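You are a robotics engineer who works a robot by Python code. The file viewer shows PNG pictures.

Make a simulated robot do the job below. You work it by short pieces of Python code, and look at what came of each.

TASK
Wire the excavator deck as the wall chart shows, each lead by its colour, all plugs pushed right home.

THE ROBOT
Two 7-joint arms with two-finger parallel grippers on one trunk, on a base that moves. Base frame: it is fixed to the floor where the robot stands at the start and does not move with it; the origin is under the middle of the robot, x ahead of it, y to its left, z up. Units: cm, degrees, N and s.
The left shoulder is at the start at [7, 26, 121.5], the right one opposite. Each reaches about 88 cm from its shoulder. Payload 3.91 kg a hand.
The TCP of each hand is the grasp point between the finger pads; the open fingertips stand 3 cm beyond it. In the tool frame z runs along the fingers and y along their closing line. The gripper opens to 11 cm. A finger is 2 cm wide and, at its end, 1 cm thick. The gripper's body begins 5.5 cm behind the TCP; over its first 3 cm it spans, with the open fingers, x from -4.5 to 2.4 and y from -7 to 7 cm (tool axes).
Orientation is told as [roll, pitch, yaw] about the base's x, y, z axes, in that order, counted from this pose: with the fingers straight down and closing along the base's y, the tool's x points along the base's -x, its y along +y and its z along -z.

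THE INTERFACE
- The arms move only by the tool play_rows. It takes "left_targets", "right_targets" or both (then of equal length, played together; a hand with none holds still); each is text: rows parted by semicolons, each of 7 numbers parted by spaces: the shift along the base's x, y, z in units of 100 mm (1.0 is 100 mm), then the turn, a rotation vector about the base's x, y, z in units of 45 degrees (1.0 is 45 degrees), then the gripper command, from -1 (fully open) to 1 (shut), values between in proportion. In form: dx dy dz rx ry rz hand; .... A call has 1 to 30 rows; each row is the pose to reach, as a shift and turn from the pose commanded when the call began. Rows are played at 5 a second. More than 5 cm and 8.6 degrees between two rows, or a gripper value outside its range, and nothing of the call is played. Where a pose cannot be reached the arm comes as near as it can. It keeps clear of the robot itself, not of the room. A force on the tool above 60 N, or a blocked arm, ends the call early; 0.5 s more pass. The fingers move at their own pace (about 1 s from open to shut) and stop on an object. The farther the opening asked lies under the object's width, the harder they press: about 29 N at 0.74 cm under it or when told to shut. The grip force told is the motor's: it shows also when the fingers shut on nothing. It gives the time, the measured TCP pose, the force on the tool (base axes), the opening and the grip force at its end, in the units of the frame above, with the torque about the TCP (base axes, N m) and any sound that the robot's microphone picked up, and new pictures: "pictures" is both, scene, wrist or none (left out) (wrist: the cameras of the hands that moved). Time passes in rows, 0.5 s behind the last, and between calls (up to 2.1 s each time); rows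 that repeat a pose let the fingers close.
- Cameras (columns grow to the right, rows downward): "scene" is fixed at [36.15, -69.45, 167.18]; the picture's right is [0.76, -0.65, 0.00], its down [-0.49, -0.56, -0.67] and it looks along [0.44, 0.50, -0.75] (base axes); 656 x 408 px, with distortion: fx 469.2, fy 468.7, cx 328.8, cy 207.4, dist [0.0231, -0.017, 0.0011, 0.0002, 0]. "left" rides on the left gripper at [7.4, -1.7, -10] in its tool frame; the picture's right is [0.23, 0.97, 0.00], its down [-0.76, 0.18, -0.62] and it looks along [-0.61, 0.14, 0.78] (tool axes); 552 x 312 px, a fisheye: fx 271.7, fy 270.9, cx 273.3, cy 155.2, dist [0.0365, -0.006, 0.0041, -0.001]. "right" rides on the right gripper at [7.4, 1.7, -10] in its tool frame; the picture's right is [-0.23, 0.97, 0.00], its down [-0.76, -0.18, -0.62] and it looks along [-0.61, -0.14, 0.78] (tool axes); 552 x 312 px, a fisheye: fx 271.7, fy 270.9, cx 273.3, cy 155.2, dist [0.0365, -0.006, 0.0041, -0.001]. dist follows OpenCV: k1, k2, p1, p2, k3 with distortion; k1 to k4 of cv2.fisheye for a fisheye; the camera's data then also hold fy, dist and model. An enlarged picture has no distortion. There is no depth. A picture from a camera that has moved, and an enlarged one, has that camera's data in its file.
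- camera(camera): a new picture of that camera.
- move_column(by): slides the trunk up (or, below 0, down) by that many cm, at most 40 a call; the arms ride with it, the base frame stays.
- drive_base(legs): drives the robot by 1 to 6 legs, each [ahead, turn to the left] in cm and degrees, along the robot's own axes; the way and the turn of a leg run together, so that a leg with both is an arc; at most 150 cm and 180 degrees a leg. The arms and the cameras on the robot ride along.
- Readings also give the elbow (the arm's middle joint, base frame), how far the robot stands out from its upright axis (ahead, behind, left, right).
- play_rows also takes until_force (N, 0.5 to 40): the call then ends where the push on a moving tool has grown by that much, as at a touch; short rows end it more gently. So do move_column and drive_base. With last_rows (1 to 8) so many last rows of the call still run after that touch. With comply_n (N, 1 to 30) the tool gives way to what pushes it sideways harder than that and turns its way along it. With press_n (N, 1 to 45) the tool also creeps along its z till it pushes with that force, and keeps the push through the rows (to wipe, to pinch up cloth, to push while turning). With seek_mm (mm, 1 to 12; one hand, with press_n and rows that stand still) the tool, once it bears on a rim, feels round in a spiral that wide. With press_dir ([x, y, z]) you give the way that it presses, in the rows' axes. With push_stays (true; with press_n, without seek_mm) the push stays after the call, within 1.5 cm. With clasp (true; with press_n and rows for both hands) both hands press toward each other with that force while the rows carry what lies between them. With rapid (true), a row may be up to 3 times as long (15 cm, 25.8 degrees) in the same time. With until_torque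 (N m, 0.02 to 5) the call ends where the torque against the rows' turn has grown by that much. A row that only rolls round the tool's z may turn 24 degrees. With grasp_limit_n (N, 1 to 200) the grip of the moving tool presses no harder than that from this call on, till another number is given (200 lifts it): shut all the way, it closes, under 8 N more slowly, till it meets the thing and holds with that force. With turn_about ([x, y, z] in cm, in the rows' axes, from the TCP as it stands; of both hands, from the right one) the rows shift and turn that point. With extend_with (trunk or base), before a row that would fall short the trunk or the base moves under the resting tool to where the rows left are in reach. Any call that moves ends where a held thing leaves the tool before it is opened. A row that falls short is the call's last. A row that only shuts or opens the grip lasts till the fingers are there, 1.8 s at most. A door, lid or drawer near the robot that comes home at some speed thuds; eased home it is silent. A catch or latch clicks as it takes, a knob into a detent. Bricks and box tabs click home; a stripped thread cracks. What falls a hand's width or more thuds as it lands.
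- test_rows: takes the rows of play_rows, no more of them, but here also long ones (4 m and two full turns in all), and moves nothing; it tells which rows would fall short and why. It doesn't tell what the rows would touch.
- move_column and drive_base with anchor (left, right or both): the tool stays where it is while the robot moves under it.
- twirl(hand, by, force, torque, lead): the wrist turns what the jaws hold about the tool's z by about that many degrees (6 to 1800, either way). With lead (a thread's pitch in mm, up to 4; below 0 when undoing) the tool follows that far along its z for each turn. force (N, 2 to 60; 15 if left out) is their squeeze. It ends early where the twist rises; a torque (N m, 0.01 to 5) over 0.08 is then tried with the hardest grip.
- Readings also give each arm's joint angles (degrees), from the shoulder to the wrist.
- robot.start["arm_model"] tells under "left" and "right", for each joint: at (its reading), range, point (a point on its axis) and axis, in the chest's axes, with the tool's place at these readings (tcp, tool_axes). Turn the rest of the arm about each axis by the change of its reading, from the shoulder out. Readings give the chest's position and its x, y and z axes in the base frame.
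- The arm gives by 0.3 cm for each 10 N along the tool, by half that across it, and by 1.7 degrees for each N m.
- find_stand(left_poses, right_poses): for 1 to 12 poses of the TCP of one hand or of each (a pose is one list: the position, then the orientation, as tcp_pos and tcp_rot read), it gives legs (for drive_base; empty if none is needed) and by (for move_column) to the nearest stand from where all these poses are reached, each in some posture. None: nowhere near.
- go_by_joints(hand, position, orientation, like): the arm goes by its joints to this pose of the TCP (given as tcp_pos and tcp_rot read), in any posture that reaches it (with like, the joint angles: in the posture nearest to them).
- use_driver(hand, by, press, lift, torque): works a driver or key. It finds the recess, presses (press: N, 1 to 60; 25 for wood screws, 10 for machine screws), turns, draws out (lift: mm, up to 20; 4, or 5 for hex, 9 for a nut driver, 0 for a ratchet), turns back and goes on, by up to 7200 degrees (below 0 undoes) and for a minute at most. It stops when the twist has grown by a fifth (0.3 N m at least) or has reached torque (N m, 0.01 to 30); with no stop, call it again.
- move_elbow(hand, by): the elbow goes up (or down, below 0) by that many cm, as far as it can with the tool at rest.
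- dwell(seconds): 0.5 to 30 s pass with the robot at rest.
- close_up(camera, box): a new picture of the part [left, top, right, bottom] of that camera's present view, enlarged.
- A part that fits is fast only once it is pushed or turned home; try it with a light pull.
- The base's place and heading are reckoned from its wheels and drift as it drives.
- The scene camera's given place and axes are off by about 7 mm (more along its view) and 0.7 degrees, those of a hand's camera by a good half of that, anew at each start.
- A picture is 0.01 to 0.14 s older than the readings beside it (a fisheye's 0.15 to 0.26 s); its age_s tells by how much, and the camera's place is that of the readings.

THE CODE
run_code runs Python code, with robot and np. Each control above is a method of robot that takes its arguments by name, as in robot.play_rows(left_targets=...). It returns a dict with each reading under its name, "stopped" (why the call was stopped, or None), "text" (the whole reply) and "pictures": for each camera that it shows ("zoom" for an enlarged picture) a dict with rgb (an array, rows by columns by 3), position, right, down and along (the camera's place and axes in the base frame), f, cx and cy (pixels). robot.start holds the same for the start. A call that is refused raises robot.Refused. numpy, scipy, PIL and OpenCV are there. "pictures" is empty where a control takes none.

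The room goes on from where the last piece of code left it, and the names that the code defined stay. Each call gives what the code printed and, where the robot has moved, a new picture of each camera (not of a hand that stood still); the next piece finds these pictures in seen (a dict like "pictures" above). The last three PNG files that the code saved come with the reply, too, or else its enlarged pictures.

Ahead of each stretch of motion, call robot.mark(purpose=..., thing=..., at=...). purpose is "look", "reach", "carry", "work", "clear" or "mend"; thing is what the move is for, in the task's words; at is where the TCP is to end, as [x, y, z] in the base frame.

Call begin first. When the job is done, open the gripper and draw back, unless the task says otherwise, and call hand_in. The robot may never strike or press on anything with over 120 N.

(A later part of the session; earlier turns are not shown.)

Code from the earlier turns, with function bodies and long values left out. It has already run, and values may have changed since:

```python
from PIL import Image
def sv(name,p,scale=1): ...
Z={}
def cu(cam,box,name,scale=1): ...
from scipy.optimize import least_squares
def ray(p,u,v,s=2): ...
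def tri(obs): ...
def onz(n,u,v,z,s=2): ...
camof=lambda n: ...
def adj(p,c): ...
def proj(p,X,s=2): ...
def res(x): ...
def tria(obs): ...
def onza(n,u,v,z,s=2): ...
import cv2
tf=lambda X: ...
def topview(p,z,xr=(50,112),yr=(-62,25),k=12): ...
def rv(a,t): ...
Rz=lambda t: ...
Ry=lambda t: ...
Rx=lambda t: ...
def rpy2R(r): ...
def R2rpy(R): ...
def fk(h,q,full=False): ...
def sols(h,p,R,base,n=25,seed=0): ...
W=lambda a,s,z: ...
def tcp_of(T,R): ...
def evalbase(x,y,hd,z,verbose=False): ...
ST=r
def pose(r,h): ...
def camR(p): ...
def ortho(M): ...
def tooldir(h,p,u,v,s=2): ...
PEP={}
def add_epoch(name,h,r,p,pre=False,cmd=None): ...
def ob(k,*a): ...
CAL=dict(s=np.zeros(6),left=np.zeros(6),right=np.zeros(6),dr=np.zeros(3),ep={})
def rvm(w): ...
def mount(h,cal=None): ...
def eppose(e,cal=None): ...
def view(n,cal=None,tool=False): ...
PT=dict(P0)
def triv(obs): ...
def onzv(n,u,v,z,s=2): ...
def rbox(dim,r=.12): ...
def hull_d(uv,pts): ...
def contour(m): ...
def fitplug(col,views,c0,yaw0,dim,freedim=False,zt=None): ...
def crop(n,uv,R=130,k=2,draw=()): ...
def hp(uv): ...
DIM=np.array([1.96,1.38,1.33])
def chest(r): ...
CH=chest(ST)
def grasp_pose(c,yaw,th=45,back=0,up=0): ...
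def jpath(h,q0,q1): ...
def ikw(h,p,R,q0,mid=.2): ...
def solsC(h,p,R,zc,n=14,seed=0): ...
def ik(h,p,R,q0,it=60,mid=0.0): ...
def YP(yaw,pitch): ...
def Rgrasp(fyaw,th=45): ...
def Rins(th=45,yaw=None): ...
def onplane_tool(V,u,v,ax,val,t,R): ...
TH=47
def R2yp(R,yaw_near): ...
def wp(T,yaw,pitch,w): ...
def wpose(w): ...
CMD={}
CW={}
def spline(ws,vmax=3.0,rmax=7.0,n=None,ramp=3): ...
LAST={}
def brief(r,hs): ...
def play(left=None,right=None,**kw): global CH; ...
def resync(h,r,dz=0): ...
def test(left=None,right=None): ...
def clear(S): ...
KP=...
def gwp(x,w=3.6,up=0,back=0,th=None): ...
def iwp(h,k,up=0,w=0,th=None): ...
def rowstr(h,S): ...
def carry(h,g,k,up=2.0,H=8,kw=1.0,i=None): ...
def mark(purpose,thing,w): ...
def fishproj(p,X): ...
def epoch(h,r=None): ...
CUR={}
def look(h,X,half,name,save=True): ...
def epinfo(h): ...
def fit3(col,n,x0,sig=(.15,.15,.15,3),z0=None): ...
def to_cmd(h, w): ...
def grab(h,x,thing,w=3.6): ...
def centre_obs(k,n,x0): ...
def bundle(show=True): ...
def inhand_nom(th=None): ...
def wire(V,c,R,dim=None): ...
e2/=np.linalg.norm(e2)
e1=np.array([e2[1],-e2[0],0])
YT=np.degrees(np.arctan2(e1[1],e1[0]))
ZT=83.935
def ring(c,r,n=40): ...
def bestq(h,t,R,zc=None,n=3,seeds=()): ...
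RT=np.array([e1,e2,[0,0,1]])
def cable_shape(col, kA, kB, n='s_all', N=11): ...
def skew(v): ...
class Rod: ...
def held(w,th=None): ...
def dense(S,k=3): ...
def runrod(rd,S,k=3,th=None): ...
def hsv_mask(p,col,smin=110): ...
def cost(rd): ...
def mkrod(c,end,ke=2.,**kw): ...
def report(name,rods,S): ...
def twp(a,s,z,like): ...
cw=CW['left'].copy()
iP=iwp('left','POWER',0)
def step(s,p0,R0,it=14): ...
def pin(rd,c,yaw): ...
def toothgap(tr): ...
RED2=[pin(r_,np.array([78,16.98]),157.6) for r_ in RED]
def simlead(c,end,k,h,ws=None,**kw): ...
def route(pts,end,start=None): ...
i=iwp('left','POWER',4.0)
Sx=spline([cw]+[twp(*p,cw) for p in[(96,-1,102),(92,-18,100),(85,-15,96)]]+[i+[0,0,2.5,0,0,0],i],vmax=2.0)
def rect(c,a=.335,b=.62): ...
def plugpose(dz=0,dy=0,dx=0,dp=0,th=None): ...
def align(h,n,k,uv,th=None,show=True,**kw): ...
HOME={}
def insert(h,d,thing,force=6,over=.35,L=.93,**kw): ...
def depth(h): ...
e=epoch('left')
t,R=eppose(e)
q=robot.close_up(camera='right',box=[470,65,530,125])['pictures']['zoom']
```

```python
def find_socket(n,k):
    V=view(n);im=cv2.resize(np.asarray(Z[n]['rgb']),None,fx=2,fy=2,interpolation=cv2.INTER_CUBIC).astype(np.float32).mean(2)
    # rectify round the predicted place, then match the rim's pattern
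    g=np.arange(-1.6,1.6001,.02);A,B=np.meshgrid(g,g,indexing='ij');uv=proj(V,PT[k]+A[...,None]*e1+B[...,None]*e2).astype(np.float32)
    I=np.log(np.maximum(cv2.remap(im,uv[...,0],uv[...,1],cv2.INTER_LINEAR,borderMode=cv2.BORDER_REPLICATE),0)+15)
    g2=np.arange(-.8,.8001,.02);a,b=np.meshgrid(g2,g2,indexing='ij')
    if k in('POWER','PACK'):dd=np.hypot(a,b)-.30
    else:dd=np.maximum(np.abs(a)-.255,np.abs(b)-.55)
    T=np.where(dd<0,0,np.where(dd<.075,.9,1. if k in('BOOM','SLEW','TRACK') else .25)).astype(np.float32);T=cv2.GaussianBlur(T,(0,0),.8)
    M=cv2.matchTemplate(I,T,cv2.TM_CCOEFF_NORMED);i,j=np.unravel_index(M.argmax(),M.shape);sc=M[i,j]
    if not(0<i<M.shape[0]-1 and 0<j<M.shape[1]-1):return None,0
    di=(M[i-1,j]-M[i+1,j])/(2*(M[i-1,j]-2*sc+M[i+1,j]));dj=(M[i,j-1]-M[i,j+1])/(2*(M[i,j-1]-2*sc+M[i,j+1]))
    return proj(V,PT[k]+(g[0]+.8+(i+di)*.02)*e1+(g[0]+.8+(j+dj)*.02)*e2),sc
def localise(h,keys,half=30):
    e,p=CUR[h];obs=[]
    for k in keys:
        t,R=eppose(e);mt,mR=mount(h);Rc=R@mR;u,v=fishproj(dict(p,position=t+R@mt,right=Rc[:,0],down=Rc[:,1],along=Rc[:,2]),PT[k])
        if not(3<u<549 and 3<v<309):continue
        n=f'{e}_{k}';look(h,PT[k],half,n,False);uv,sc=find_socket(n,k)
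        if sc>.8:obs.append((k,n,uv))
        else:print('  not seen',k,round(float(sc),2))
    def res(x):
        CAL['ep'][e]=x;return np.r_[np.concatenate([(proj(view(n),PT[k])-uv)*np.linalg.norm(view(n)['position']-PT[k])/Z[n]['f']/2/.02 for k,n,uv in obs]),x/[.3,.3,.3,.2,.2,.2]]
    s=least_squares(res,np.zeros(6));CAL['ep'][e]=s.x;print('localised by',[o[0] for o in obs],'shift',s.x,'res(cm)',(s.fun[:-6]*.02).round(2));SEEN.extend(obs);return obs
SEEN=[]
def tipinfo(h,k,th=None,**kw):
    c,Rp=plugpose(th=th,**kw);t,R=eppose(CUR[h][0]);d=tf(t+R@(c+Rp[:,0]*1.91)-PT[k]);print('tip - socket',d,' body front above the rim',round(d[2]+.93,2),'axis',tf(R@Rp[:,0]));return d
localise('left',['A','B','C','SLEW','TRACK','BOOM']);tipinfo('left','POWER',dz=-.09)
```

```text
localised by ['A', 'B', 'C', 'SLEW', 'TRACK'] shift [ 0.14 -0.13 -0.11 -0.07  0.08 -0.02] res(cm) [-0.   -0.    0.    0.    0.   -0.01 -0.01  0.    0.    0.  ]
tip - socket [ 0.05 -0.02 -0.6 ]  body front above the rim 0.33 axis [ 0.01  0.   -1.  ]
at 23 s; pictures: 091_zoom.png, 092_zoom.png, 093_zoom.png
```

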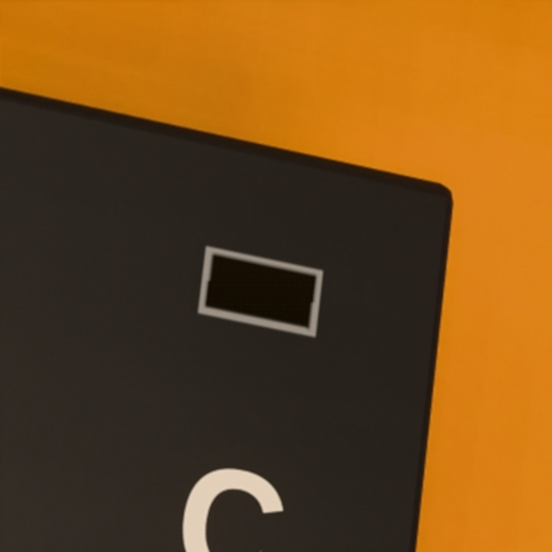

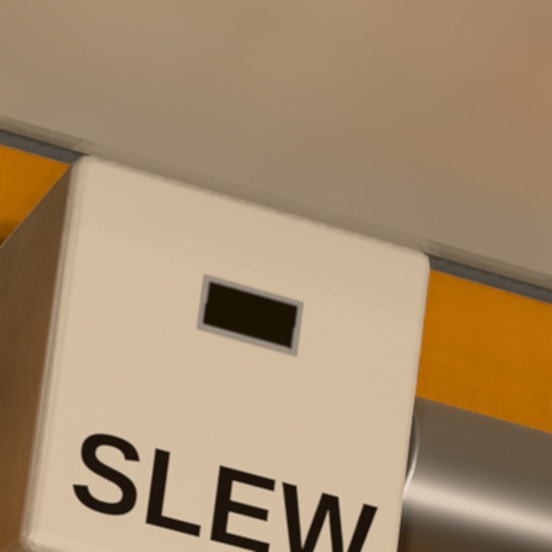

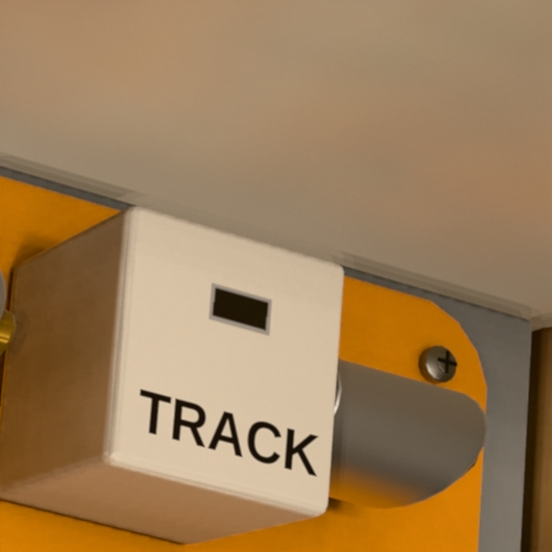

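```python
def sync(h):
    # after a force stop or a press the aim lies where the tool stands
    t,R=pose(LAST[h],h);CW[h]=CW[h].copy();CW[h][2]=(t+3*R[:,2]-HOME[h+'off'])[2];CMD[h]=wpose(CW[h])
def press(h,n=16,rows=6):
    sync(h);r=play(**{h:np.array([CW[h]]*rows)},press_n=n,press_dir=[0,0,-1]);depth(h);return r
r=press('left')
e=epoch('left');localise('left',['A','B','C','SLEW','TRACK']);tipinfo('left','POWER',dz=-.09);t,R=eppose(e);look('left',t+3*R[:,2]-[0,0,.5],40,'i4')
```

```text
t 24.9 stopped: None chest [27.96, -8.1, 121.48]
left T [ 85.02 -21.03  87.75] Ttab [87.38 -5.92 87.75] err [-0.    0.07 -0.56] rot err [-0.03 -0.6  -0.02] F [0.6, 2.4, 14.4] M [-0.05, -0.22, 0.05] w 1.3 29.2 q [  99.  -10. -127.   99.  -70.  -36.   28.] elb [ 74.  10. 125.]
  > left_mean force: [0.72, 2.24, 9.19]
  > right_mean force: [-0.08, -0.07, 0.07]
  > left joints allow a turn about the tool's z of: [210.0, -150.0]
  > heard: snap
from home (a,s,z): [ 0.15 -0.06 -0.11]
localised by ['A', 'B', 'C', 'SLEW', 'TRACK'] shift [ 0.1  -0.01 -0.15  0.01  0.14 -0.05] res(cm) [-0.   -0.01  0.    0.    0.01 -0.   -0.01  0.    0.    0.  ]
tip - socket [ 0.06 -0.03 -1.17]  body front above the rim -0.24 axis [ 0.01  0.   -1.  ]
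at 25 s; pictures: scene, left, i4.png
```

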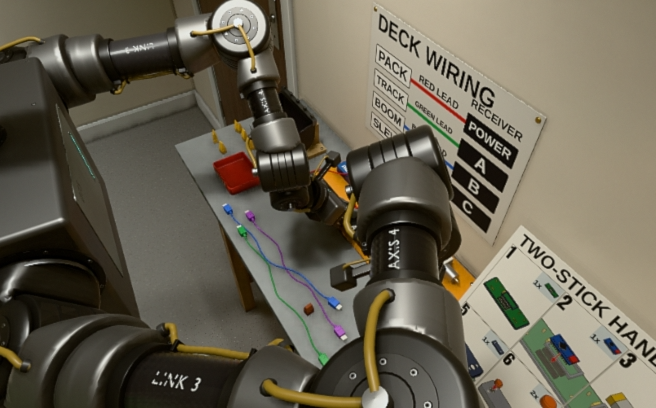

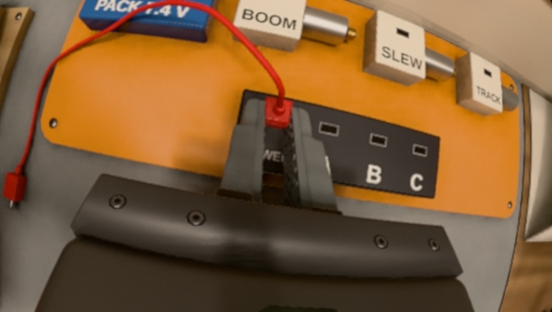

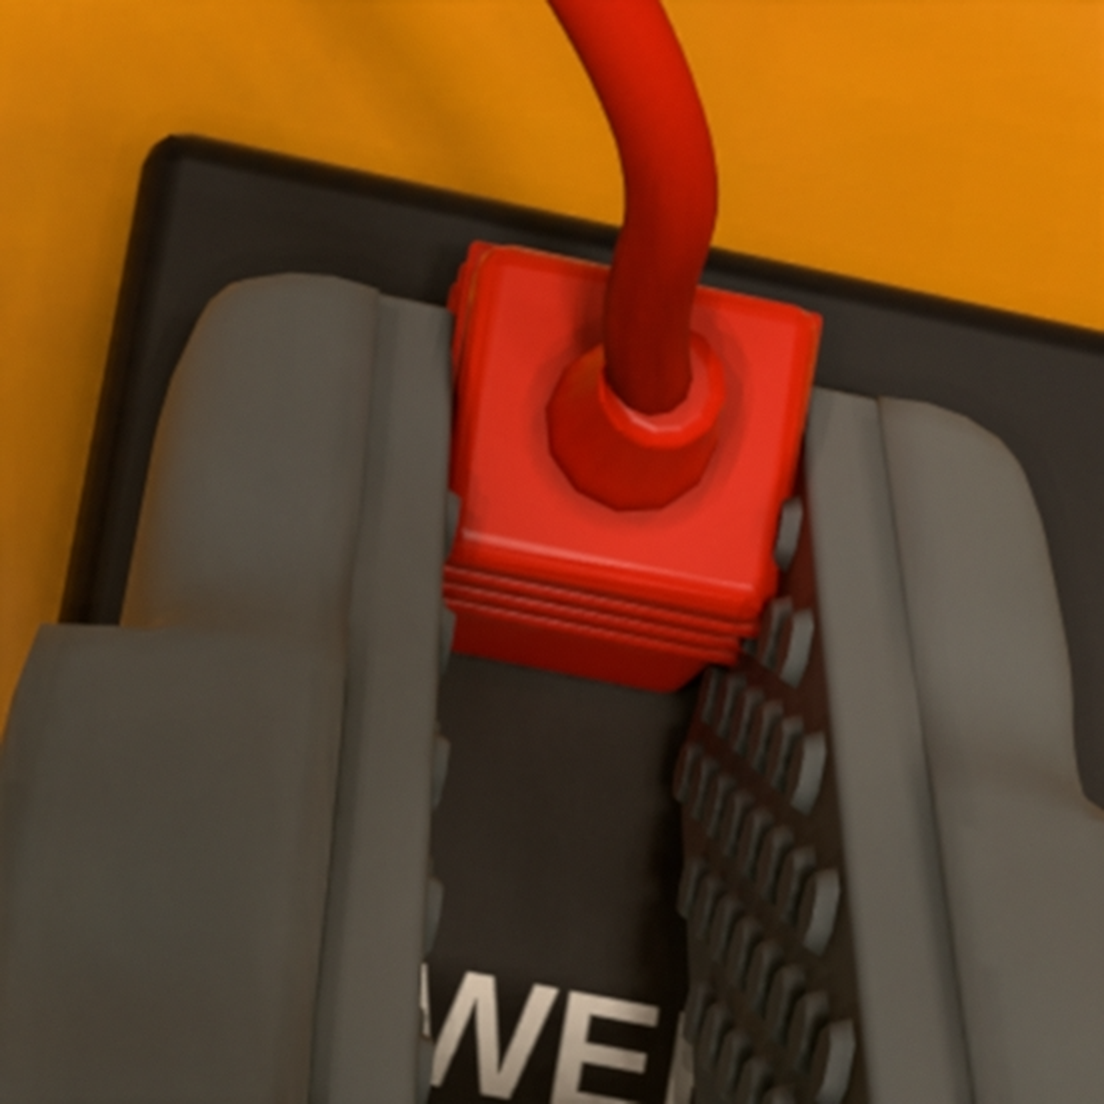

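```python
rr=robot.camera(camera='left');print(rr['text'][:600])
def tug(h,thing,n=4,dist=.45):
    sync(h);S=np.array([CW[h]+[0,0,dist*j/6,0,0,0] for j in range(1,7)])
    mark('work',thing,CW[h]);r=play(**{h:S},until_force=n);depth(h);return r
```

```text
taken
at 25 s; pictures: none, as the robot has not moved
```

```python
sync('left');S=np.array([CW['left']+[0,0,z,0,0,0] for z in(.08,.16,.24,.24,.24)])
mark('work',"the red lead's plug in POWER, light pull",CW['left']);r=play(left=S);depth('left')
e=epoch('left');localise('left',['A','B','C','SLEW','TRACK']);tipinfo('left','POWER',dz=-.09);t,R=eppose(e);print('lowest finger corner',(t+R@[-1,0,3])[2]-PT['POWER'][2]);look('left',t+3*R[:,2]-[0,0,.5],40,'i5');look('left',W(81,12,84.6),45,'f2')
```

```text
t 26.0 stopped: None chest [28.0, -8.11, 121.47]
left T [ 85.02 -21.02  87.74] Ttab [87.38 -5.92 87.74] err [-0.    0.07 -0.29] rot err [ 0.07 -0.42 -0.05] F [1.0, 1.3, 9.1] M [-0.01, -0.22, 0.01] w 1.3 28.8 q [  99.  -10. -127.   99.  -70.  -36.   28.] elb [ 74.  10. 125.]
  > left_mean force: [1.12, 2.72, 9.14]
  > right_mean force: [-0.11, 0.1, 0.57]
  > left joints allow a turn about the tool's z of: [210.0, -150.0]
from home (a,s,z): [ 0.15 -0.05 -0.12]
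localised by ['A', 'B', 'C', 'SLEW', 'TRACK'] shift [ 0.08 -0.   -0.14 -0.06  0.09 -0.04] res(cm) [-0.   -0.    0.    0.    0.   -0.   -0.01  0.    0.    0.  ]
tip - socket [ 0.05 -0.03 -1.15]  body front above the rim -0.22 axis [ 0.01  0.   -1.  ]
lowest finger corner -0.021070520159241823
at 26 s; pictures: scene, i5.png, f2.png
```

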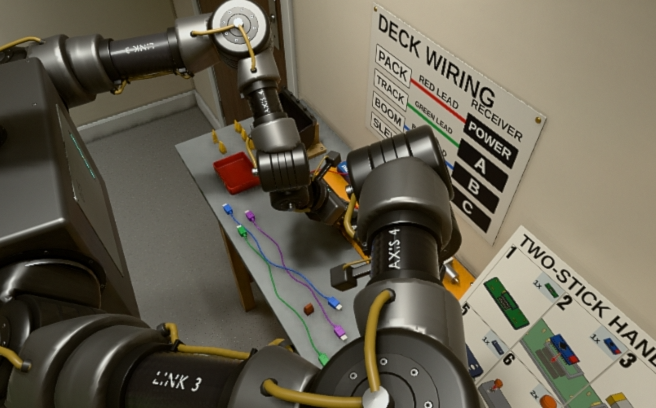

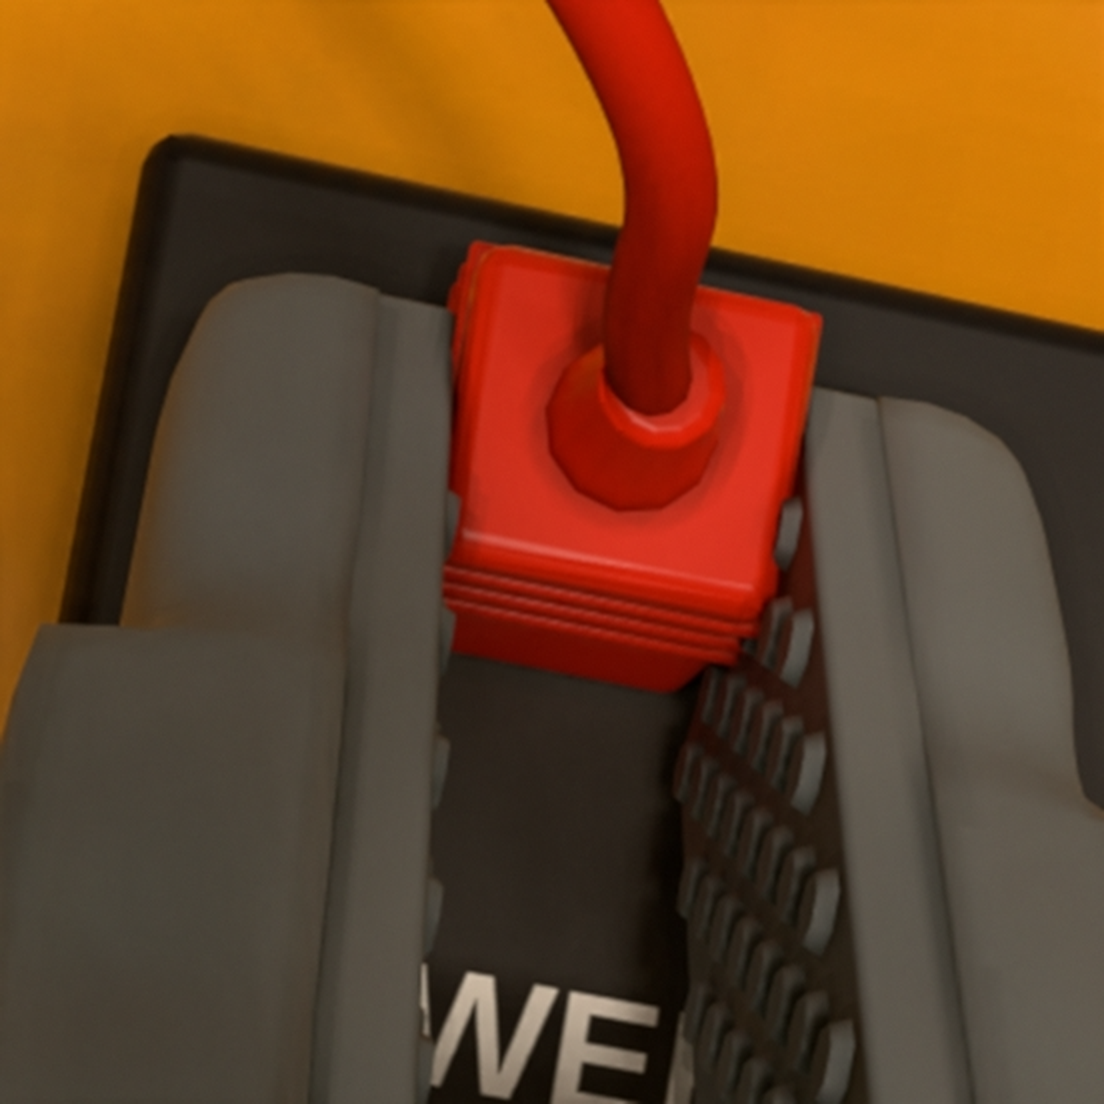

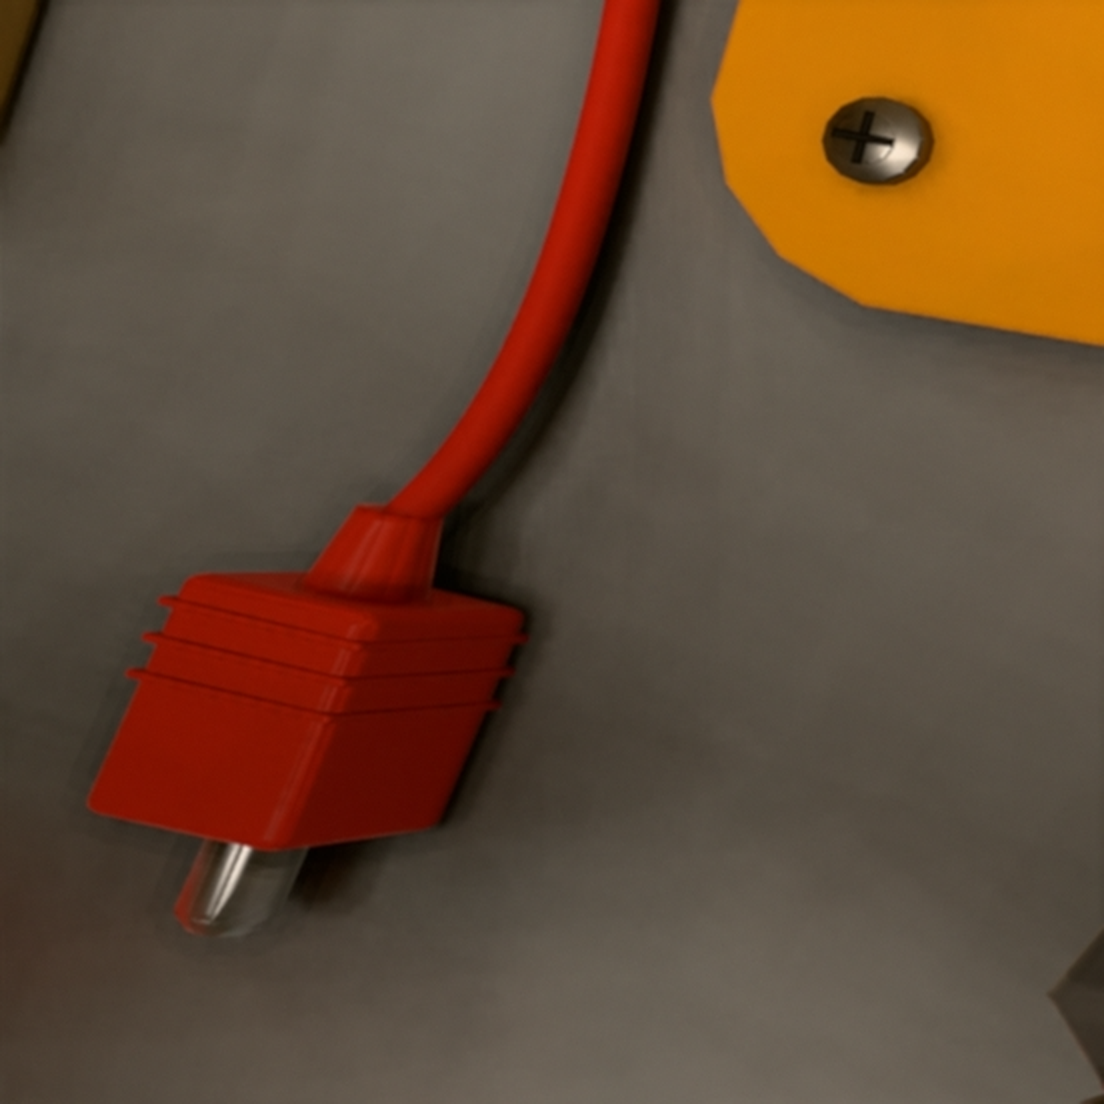

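```python
S=np.array([CW['left']+[0,0,z,0,0,0] for z in(.2,.4,.58,.58,.58)])
r=play(left=S);depth('left')
e=epoch('left');localise('left',['A','B','C','SLEW','TRACK']);tipinfo('left','POWER',dz=-.09);t,R=eppose(e);print('lowest finger corner',(t+R@[-1,0,3])[2]-PT['POWER'][2])
look('left',W(80.5,13,84.6),40,'f2')
x,uv=fit3('red','f2',np.r_[onzv('f2',*np.argwhere(hsv_mask(Z['f2'],'red',150)[560:]).mean(0)[::-1]+[0,560],ZT+.66)[:2],170],sig=(.5,.5,.05,10));print(x,tf(np.r_[x[:2],0]),x[2]-YT)
Image.fromarray(crop('f2',uv.mean(0),R=300,k=1,draw=[(uv,(255,255,0))])).save('ov.png')
```

```text
t 27.1 stopped: None chest [28.09, -8.03, 121.48]
left T [ 84.95 -20.88  87.72] Ttab [87.29 -5.78 87.72] err [-0.07  0.22 -0.89] rot err [ 0.29  0.35 -0.08] F [1.8, 1.4, -4.9] M [0.05, 0.0, 0.06] w 1.3 29.1 q [  99.  -10. -126.   99.  -70.  -36.   27.] elb [ 74.  10. 125.]
  > left_mean force: [1.1, 2.48, -4.06]
  > right_mean force: [-0.37, -0.18, -0.35]
  > left joints allow a turn about the tool's z of: [210.0, -150.0]
from home (a,s,z): [ 0.06  0.08 -0.14]
localised by ['A', 'B', 'C', 'SLEW', 'TRACK'] shift [ 0.08 -0.05 -0.18 -0.05  0.1  -0.01] res(cm) [-0.   -0.    0.    0.    0.   -0.   -0.01  0.    0.    0.  ]
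tip - socket [ 0.04 -0.03 -1.15]  body front above the rim -0.22 axis [-0.01  0.   -1.  ]
lowest finger corner -0.005228929355652667
[ 80.47  -1.05 163.77  83.99] [79.43 12.96  0.  ] 173.78110034902355
at 27 s; pictures: scene, f2.png, ov.png
```

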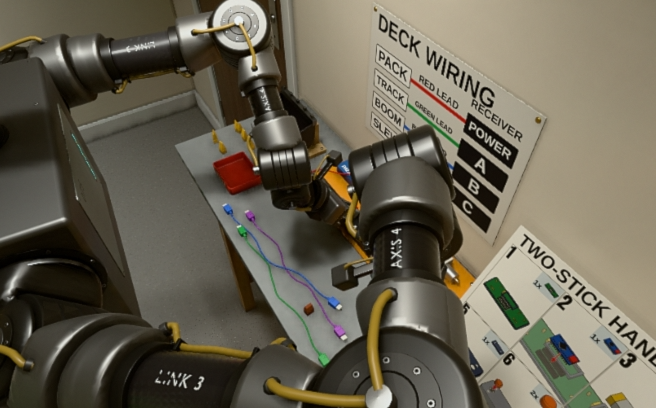

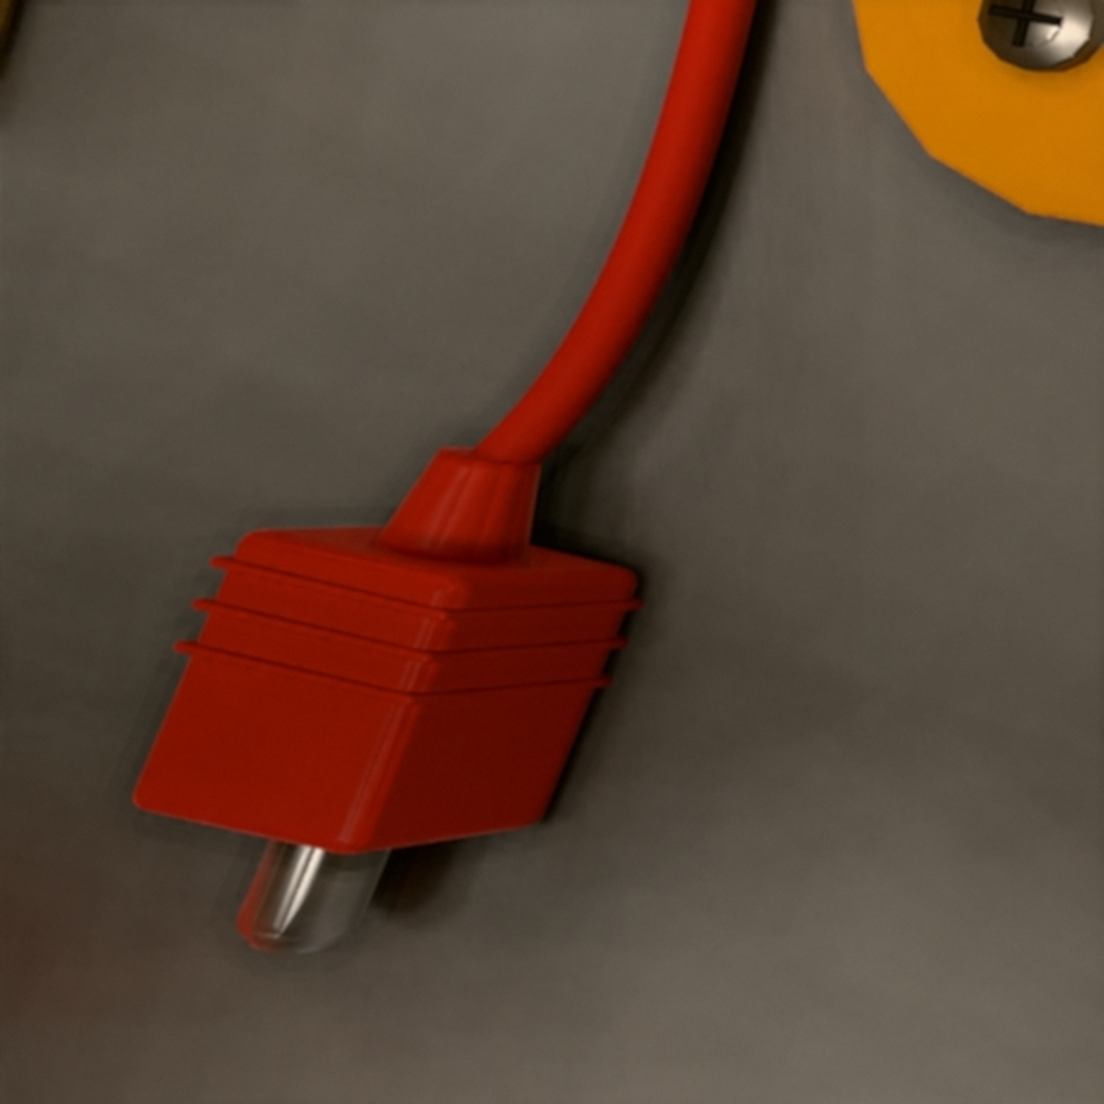

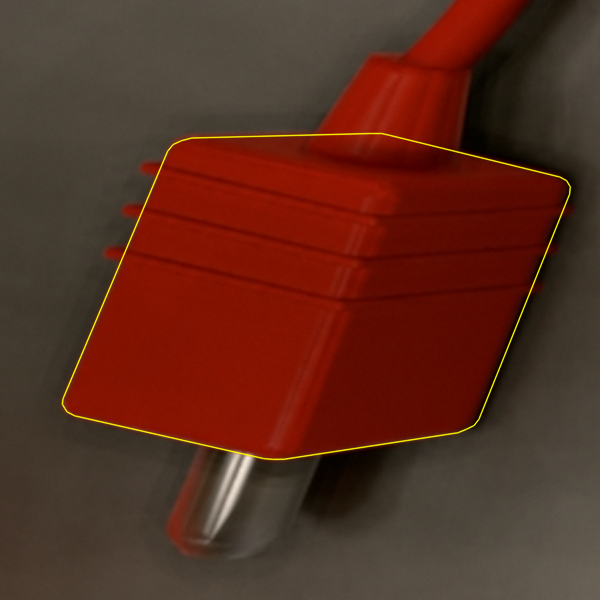

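```python
XR=x.copy()
e,p=CUR['left'];q=robot.close_up(camera='left',box=[0,0,90,200])['pictures']['zoom'];Z['bk']=q;PEP['bk']=e;sv('bk.png',q,2)
def links(h,q):
    p,R,pts,axs=fk(h,q,True);pts=pts@CH[1].T+CH[0];d=pts[4]-pts[5];d/=np.linalg.norm(d)
    return [(tf(pts[6]),4.5),(tf(pts[5]),5.5),(tf(pts[4]),5.5),(tf(pts[4]+3*d),5.5),(tf((pts[4]+pts[3])/2),5),(tf(pts[3]),7.5)]
def armcheck(h,S,q=None,every=2):
    q=np.array(LAST[h][h+'_joint angles'] if h in LAST else ST[h+'_joint angles']) if q is None else q;mx=0;mz=200
    for j,w in enumerate(S):
        t,R=wpose(w);q,e_=ik(h,CH[1].T@(t-CH[0]),CH[1].T@R,q,it=10,mid=.03);L=links(h,q);K=(KP@R.T+t)@RT.T
        if j%every==0 or j==len(S)-1:print('  T',tf(w[:3]).round(1),w[3:].round(),'hand a<%.1f s %.1f..%.1f z>%.1f'%(K[:,0].max(),K[:,1].min(),K[:,1].max(),K[:,2].min()),'arm a<%.1f z>%.1f'%(max(c[0]+r for c,r in L),min(c[2]-r for c,r in L)),q.round(),round(e_,1))
    return q
TH2=30
TP=np.array([0.0,0,0.19])
def TPfor(th):return np.array([.98-.25-np.cos(np.radians(th)),0,-.665+.14+np.sin(np.radians(th))])
print(TPfor(47),TPfor(30))
def gwp(x,w=3.6,up=0,back=0,th=None):
    th=TH if th is None else th
    T=np.array([x[0],x[1],ZT+DIM[2]/2])+Rz(x[2])@TPfor(th)
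    return wp(T+[0,0,up]-back*Rz(x[2])[:,0],x[2],-th,w)
def inhand_nom(th=None):
    th=TH if th is None else th;R=Rgrasp(0,th);return np.array([0,0,3])-R.T@TPfor(th),R.T
def iwp(h,k,up=0,w=0,th=None):
    th=TH if th is None else th;tp=TPfor(th)
    return wp(PT[k]+[0,0,DIM[0]/2-tp[0]+up]-e1*tp[2],YT+(-180 if h=='left' else 180),90-th,w)
def backoff(w,d,width=None):
    o=w.copy();o[:3]-=d*wpose(w)[1][:,2]
    if width is not None:o[5]=width
    return o
xg=XR.copy();xg[2]=XR[2]-360-7
g1=gwp(xg,up=3.0,th=TH2);c0=CW['left'].copy();c0[2]-=.2;c0[5]=2.8
mid=(c0+g1)/2;mid[:3]=W(77,4,97);mid[5]=3.6
S2=spline([c0,backoff(c0,8,3),mid,g1+[0,0,5,0,0,0],g1],vmax=2.5,rmax=6.5);print(len(S2))
qg=armcheck('left',np.vstack([S2,gwp(xg,th=TH2)]));test(left=S2)
t,R=wpose(gwp(xg,th=TH2));print(((KP@R.T+t)@RT.T)[:8].round(1))
```

```text
[0.05 0.   0.21] [-0.14  0.   -0.03]
18
  T [87.  -6.  88.8] [-190.   43.    3.] hand a<87.7 s -13.0..1.0 z>88.2 arm a<81.5 z>96.4 [ 100.   -9. -124.  100.  -72.  -36.   28.] 0.0
  T [84.9 -5.6 91. ] [-190.   42.    3.] hand a<85.7 s -12.6..1.4 z>90.3 arm a<81.3 z>98.8 [ 102.   -9. -121.  106.  -76.  -33.   32.] 0.0
  T [81.8 -3.5 93.8] [-192.   34.    3.] hand a<82.7 s -10.4..3.8 z>93.2 arm a<81.3 z>103.0 [ 108.   -4. -118.  114.  -73.  -24.   31.] 0.0
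  T [79.9 -0.2 95.1] [-194.   22.    3.] hand a<84.0 s -7.2..7.2 z>94.7 arm a<81.6 z>105.9 [ 110.    6. -114.  117.  -69.  -12.   20.] 0.0
  T [79.   3.  95.3] [-196.    9.    3.] hand a<86.7 s -4.1..10.4 z>95.1 arm a<81.6 z>107.0 [ 111.   13. -113.  114.  -67.    2.    7.] 0.0
  T [78.7  6.1 94.8] [-198.   -3.    4.] hand a<89.6 s -1.2..13.3 z>94.8 arm a<85.3 z>106.8 [ 110.   17. -115.  106.  -67.   16.   -5.] 0.0
  T [78.9  9.2 93.7] [-201.  -15.    4.] hand a<92.4 s 1.3..16.1 z>93.4 arm a<89.9 z>105.1 [ 108.   16. -119.   95.  -69.   29.  -19.] 0.0
  T [79.4 12.1 90.9] [-203.  -27.    4.] hand a<94.9 s 3.6..18.6 z>90.5 arm a<94.5 z>101.2 [ 104.   11. -128.   81.  -73.   42.  -36.] 0.0
  T [79.6 12.9 88.2] [-203.  -30.    4.] hand a<95.6 s 4.2..19.2 z>87.7 arm a<95.7 z>98.0 [ 100.    8. -133.   74.  -73.   45.  -41.] 0.0
  T [79.6 12.9 84.6] [-203.  -30.    4.] hand a<95.6 s 4.2..19.2 z>84.1 arm a<95.8 z>94.4 [  96.    7. -134.   71.  -71.   44.  -42.] 0.0
every row is in reach
[[83.3 19.2 93.1]
 [85.2 18.8 96.6]
 [80.1  5.6 93.1]
 [82.   5.2 96.6]
 [87.3 18.3 90.7]
 [89.3 17.8 94.2]
 [84.1  4.7 90.7]
 [86.1  4.2 94.2]]
at 27 s; pictures: scene, bk.png
```

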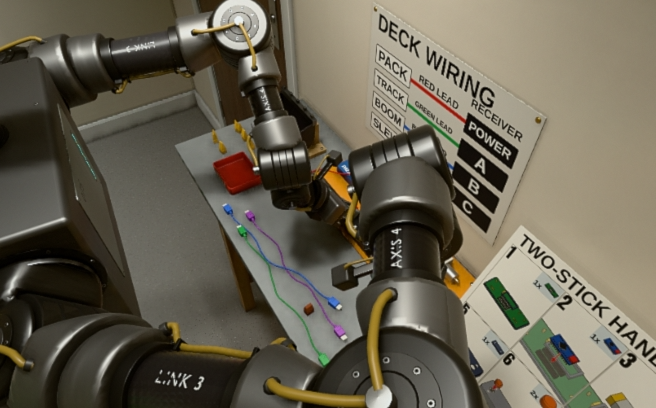

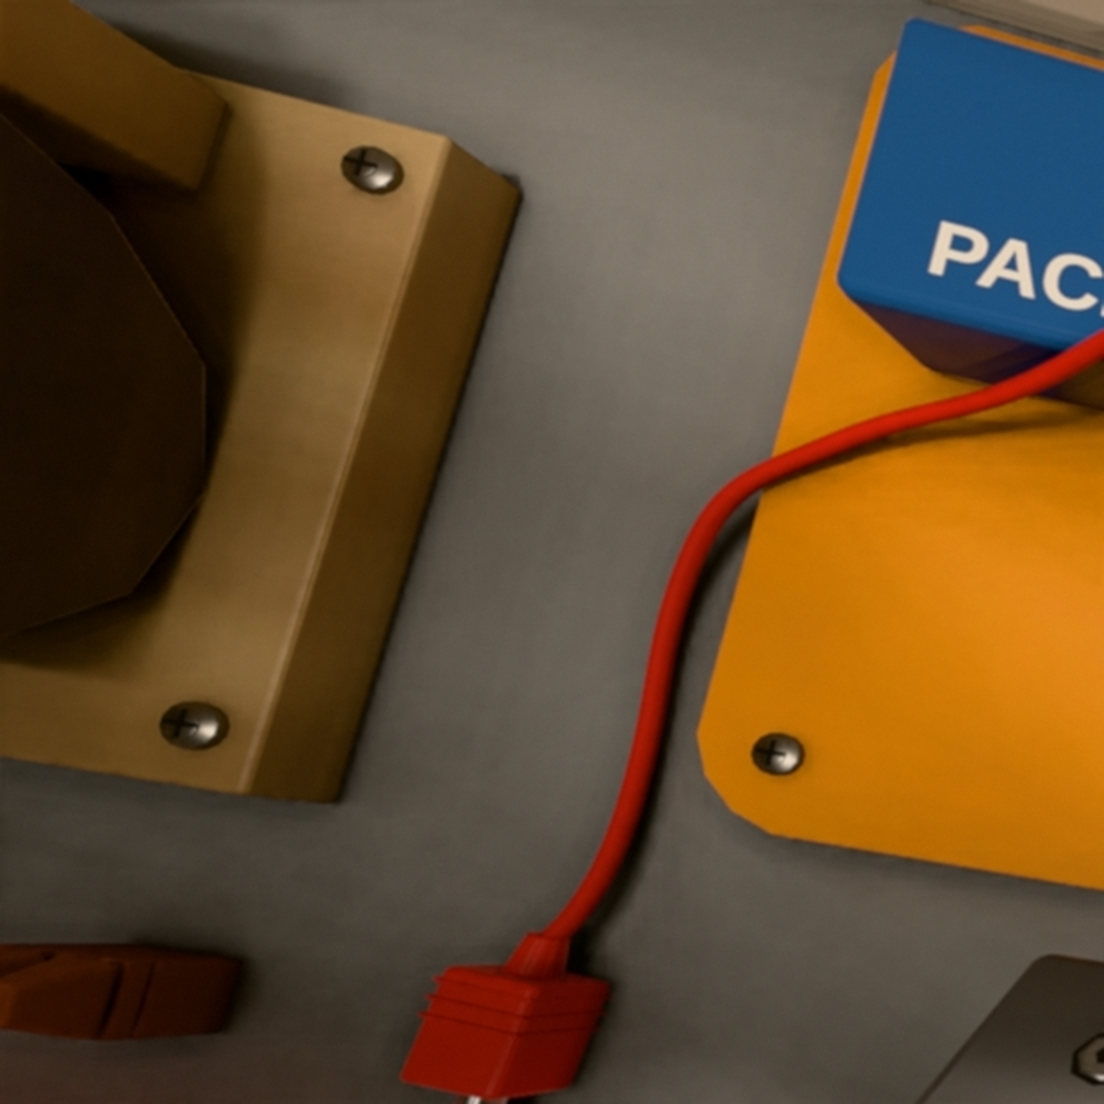

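```python
print('bucket foot',tf(onzv('bk',205,365,ZT+1.1)),tf(onzv('bk',205,490,ZT+1.1)))
def release_rows(h,dz=-.2,w=2.8):
    a=CW[h].copy();a[2]+=dz;b=a.copy();b[5]=w;return np.array([a,b,b])
Rr=release_rows('left');Sx=np.vstack([Rr,S2])
mark('clear',"the red lead's plug in POWER",S2[3]);r=play(left=Sx[:7])
mark('reach',"the red lead's other plug",gwp(xg,th=TH2));r=play(left=Sx[7:])
e=epoch('left');epinfo('left');look('left',np.r_[XR[:2],85.3],45,'g3')
x,uv=fit3('red','g3',XR,sig=(.3,.3,.15,5));print(x,x-np.r_[XR[:3],ZT])
Image.fromarray(crop('g3',uv.mean(0),R=300,k=1,draw=[(uv,(255,255,0))])).save('ov.png')
q=robot.close_up(camera='right',box=[480,70,530,120])['pictures']['zoom'];Z['r5']=q;PEP['r5']='R1';sv('r5.png',q,2)
```

```text
bucket foot [89.6  19.45 85.03] [87.53 18.92 85.03]
t 29.6 stopped: None chest [28.01, -8.13, 121.63]
left T [ 80.97 -19.21  91.82] Ttab [83.08 -4.84 91.82] err [-0.23  0.02 -0.68] rot err [ 0.07 -0.04 -0.14] F [0.0, 0.3, 0.6] M [0.0, 0.01, -0.01] w 2.98 0.0 q [ 106.   -8. -122.  111.  -73.  -30.   34.] elb [ 73.  11. 130.]
  > left joints allow a turn about the tool's z of: [200.0, -140.0]
t 32.8 stopped: None chest [28.17, -8.15, 121.35]
left T [80.35 -0.92 87.02] Ttab [79.28 13.07 87.02] err [-0.25  0.19 -0.55] rot err [-0.12  0.16 -0.17] F [-0.6, 1.0, 0.7] M [0.03, 0.01, 0.03] w 3.57 0.0 q [ 100.    9. -133.   74.  -72.   44.  -41.] elb [ 76.  23. 125.]
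  > left joints allow a turn about the tool's z of: [140.0, -210.0]
read-cmd [-0.25  0.19 -0.55] [-0.12  0.16 -0.17]  pic-cmd [-0.42  0.07 -0.66] [-0.02  0.11 -0.1 ]
[ 80.5   -0.87 164.65  83.84] [ 0.02  0.19  0.89 -0.1 ]
at 33 s; pictures: scene, left, g3.png, ov.png, r5.png
```

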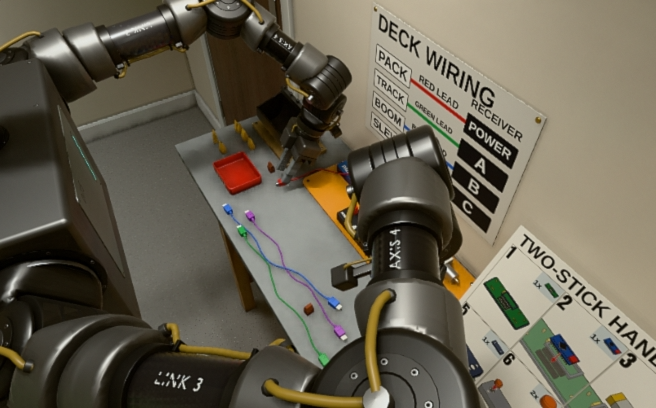

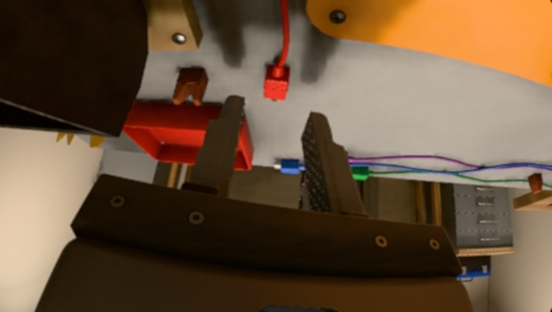

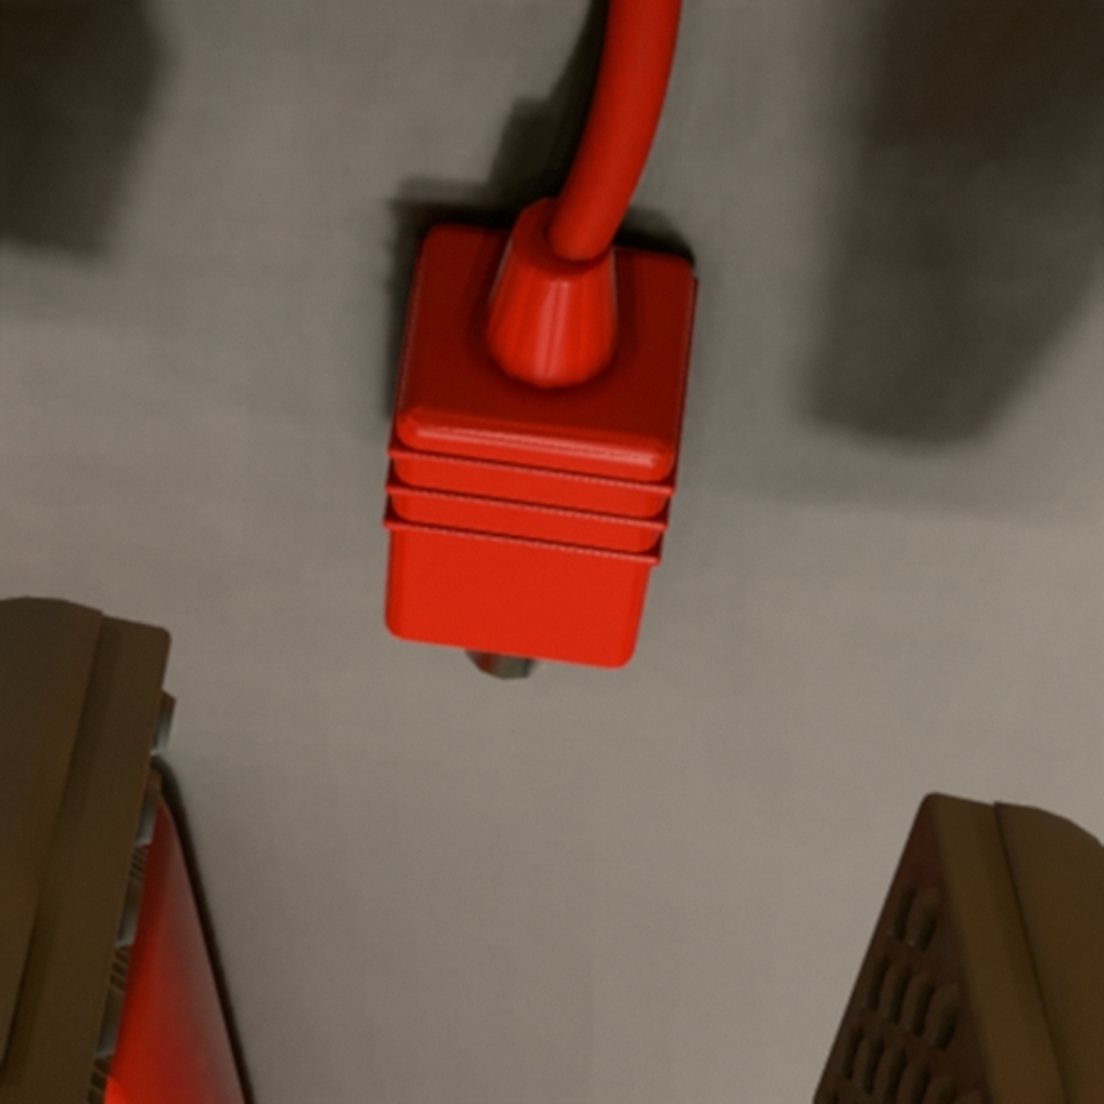

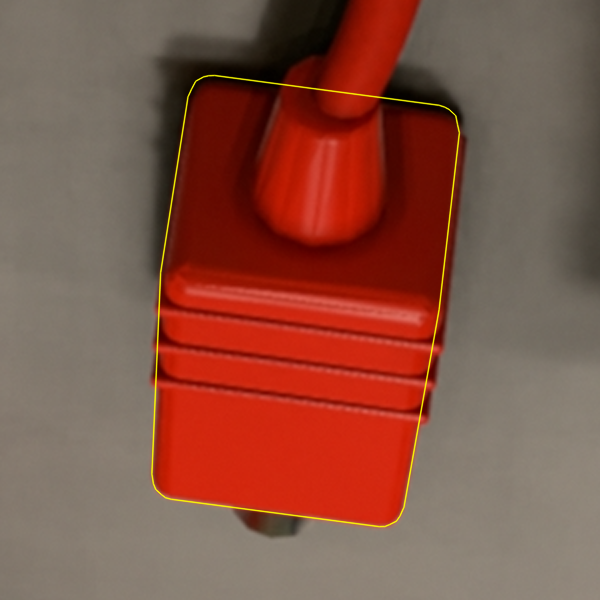

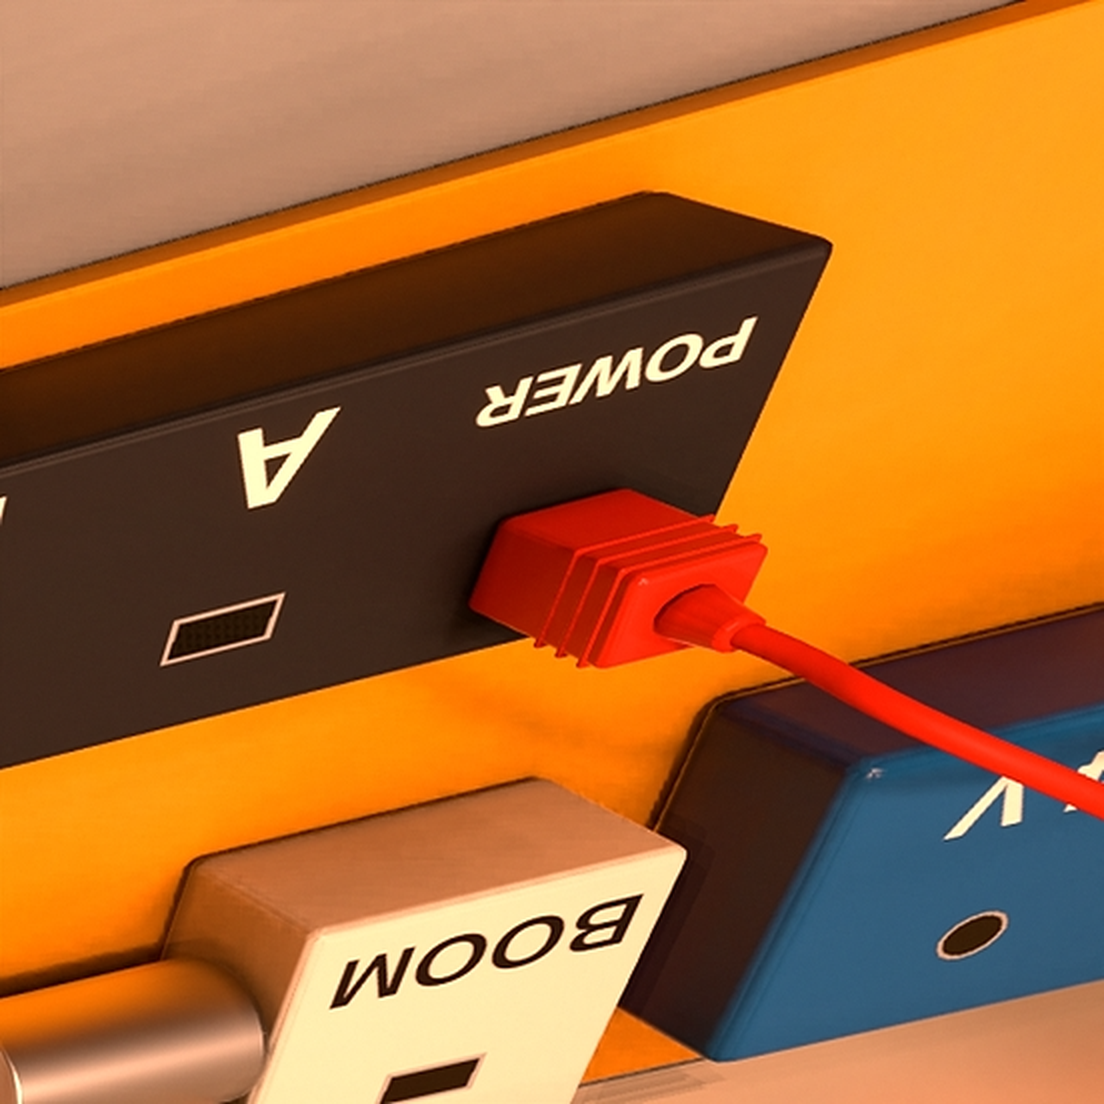

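```python
def seated(n,k,col,refs=(),mask=None):
    # height of the plug body's front face above the socket's rim
    V=dict(view(n))
    if refs:
        ds=[]
        for rk in refs:
            uv,sc=find_socket(n,rk)
            if sc>.75:ds.append(onzv(n,*uv,PT[rk][2])-PT[rk])
        if ds:V['position']=V['position']-np.mean(ds,0)
        print('ref shifts',np.round(ds,2).tolist())
    C=contour(hsv_mask(Z[n],col,120) if mask is None else mask);Rp=np.array([-np.array([0,0,1.]),e2,e1]).T
    B=rbox(DIM)@Rp.T
    model=lambda x:B+PT[k]+[0,0,DIM[0]/2+x[0]]
    ppc=np.ptp(proj(V,model([0])),axis=0).mean()/2;x=np.zeros(1)
    for th in(.3,.12,.06):
        sel=C[np.abs(hull_d(proj(V,model(x)),C))<th*ppc]
        x=least_squares(lambda x:hull_d(proj(V,model(x)),sel)+.5,x,loss='cauchy',f_scale=th*ppc/4).x
    uv=hp(proj(V,model([0])));print(k,'gap',x.round(2));return crop(n,uv.mean(0),R=int(ppc*1.7),k=max(1,round(150/ppc)),draw=[(uv,(255,255,0))])
Image.fromarray(seated('r5','POWER','red',['A','PACK'],mask=hsv_mask(Z['r5'],'red',215))).save('ov.png')
def adopt(h):
    t,R=eppose(CUR[h][0]);CW[h]=CW[h].copy();CW[h][:3]=t+3*R[:,2];CMD[h]=wpose(CW[h])
def grab(h,x,thing,w=3.6,th=None,yaw=None):
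    adopt(h);x=x.copy();x[2]=x[2]+360*round((CW[h][3]-x[2])/360)
    g=gwp(x,w=w,th=th);g[2]+=x[3]-ZT
    if yaw is not None:g[3]=yaw
    mark('reach',thing,g)
    S=spline([CW[h],g+[0,0,1.2,0,0,0],g],vmax=1.0,ramp=2);c=g.copy();c[5]=0
    return play(**{h:np.vstack([S,c,c])})
x[3]=83.87
r=grab('left',x,"the red lead's other plug",th=TH2,yaw=CW['left'][3])
e=epoch('left');t,R=eppose(e);look('left',t+3*R[:,2],40,'g4')
def inhand_show(n,th=None,**kw):
    Vt=view(n,tool=True);c,Rp=plugpose(th=th,**kw);a=np.linspace(0,2*np.pi,30);sr=c+np.c_[np.full(30,-.98),.33*np.cos(a),.33*np.sin(a)]@Rp.T
    Image.fromarray(crop(n,proj(Vt,c),R=330,k=1,draw=[(hp(proj(Vt,rbox(DIM)@Rp.T+c)),(255,255,0)),(proj(Vt,sr),(255,255,0))])).save('ih.png')
inhand_show('g4',TH2)
```

```text
ref shifts [[-0.03, 0.19, 0.0]]
POWER gap [0.01]
t 35.1 stopped: None chest [28.16, -8.18, 121.35]
left T [80.68 -0.88 84.5 ] Ttab [79.61 13.17 84.5 ] err [ 0.05  0.03 -0.01] rot err [-0.    0.22 -0.12] F [0.2, 0.7, -0.3] M [-0.03, 0.03, 0.0] w 1.29 28.8 q [  97.    8. -134.   71.  -70.   44.  -42.] elb [ 76.  22. 124.]
  > left_mean force: [0.37, 0.47, 0.8]
  > right_mean force: [-0.16, -0.52, -0.12]
  > left joints allow a turn about the tool's z of: [140.0, -220.0]
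at 35 s; pictures: scene, left, ov.png, g4.png, ih.png
```

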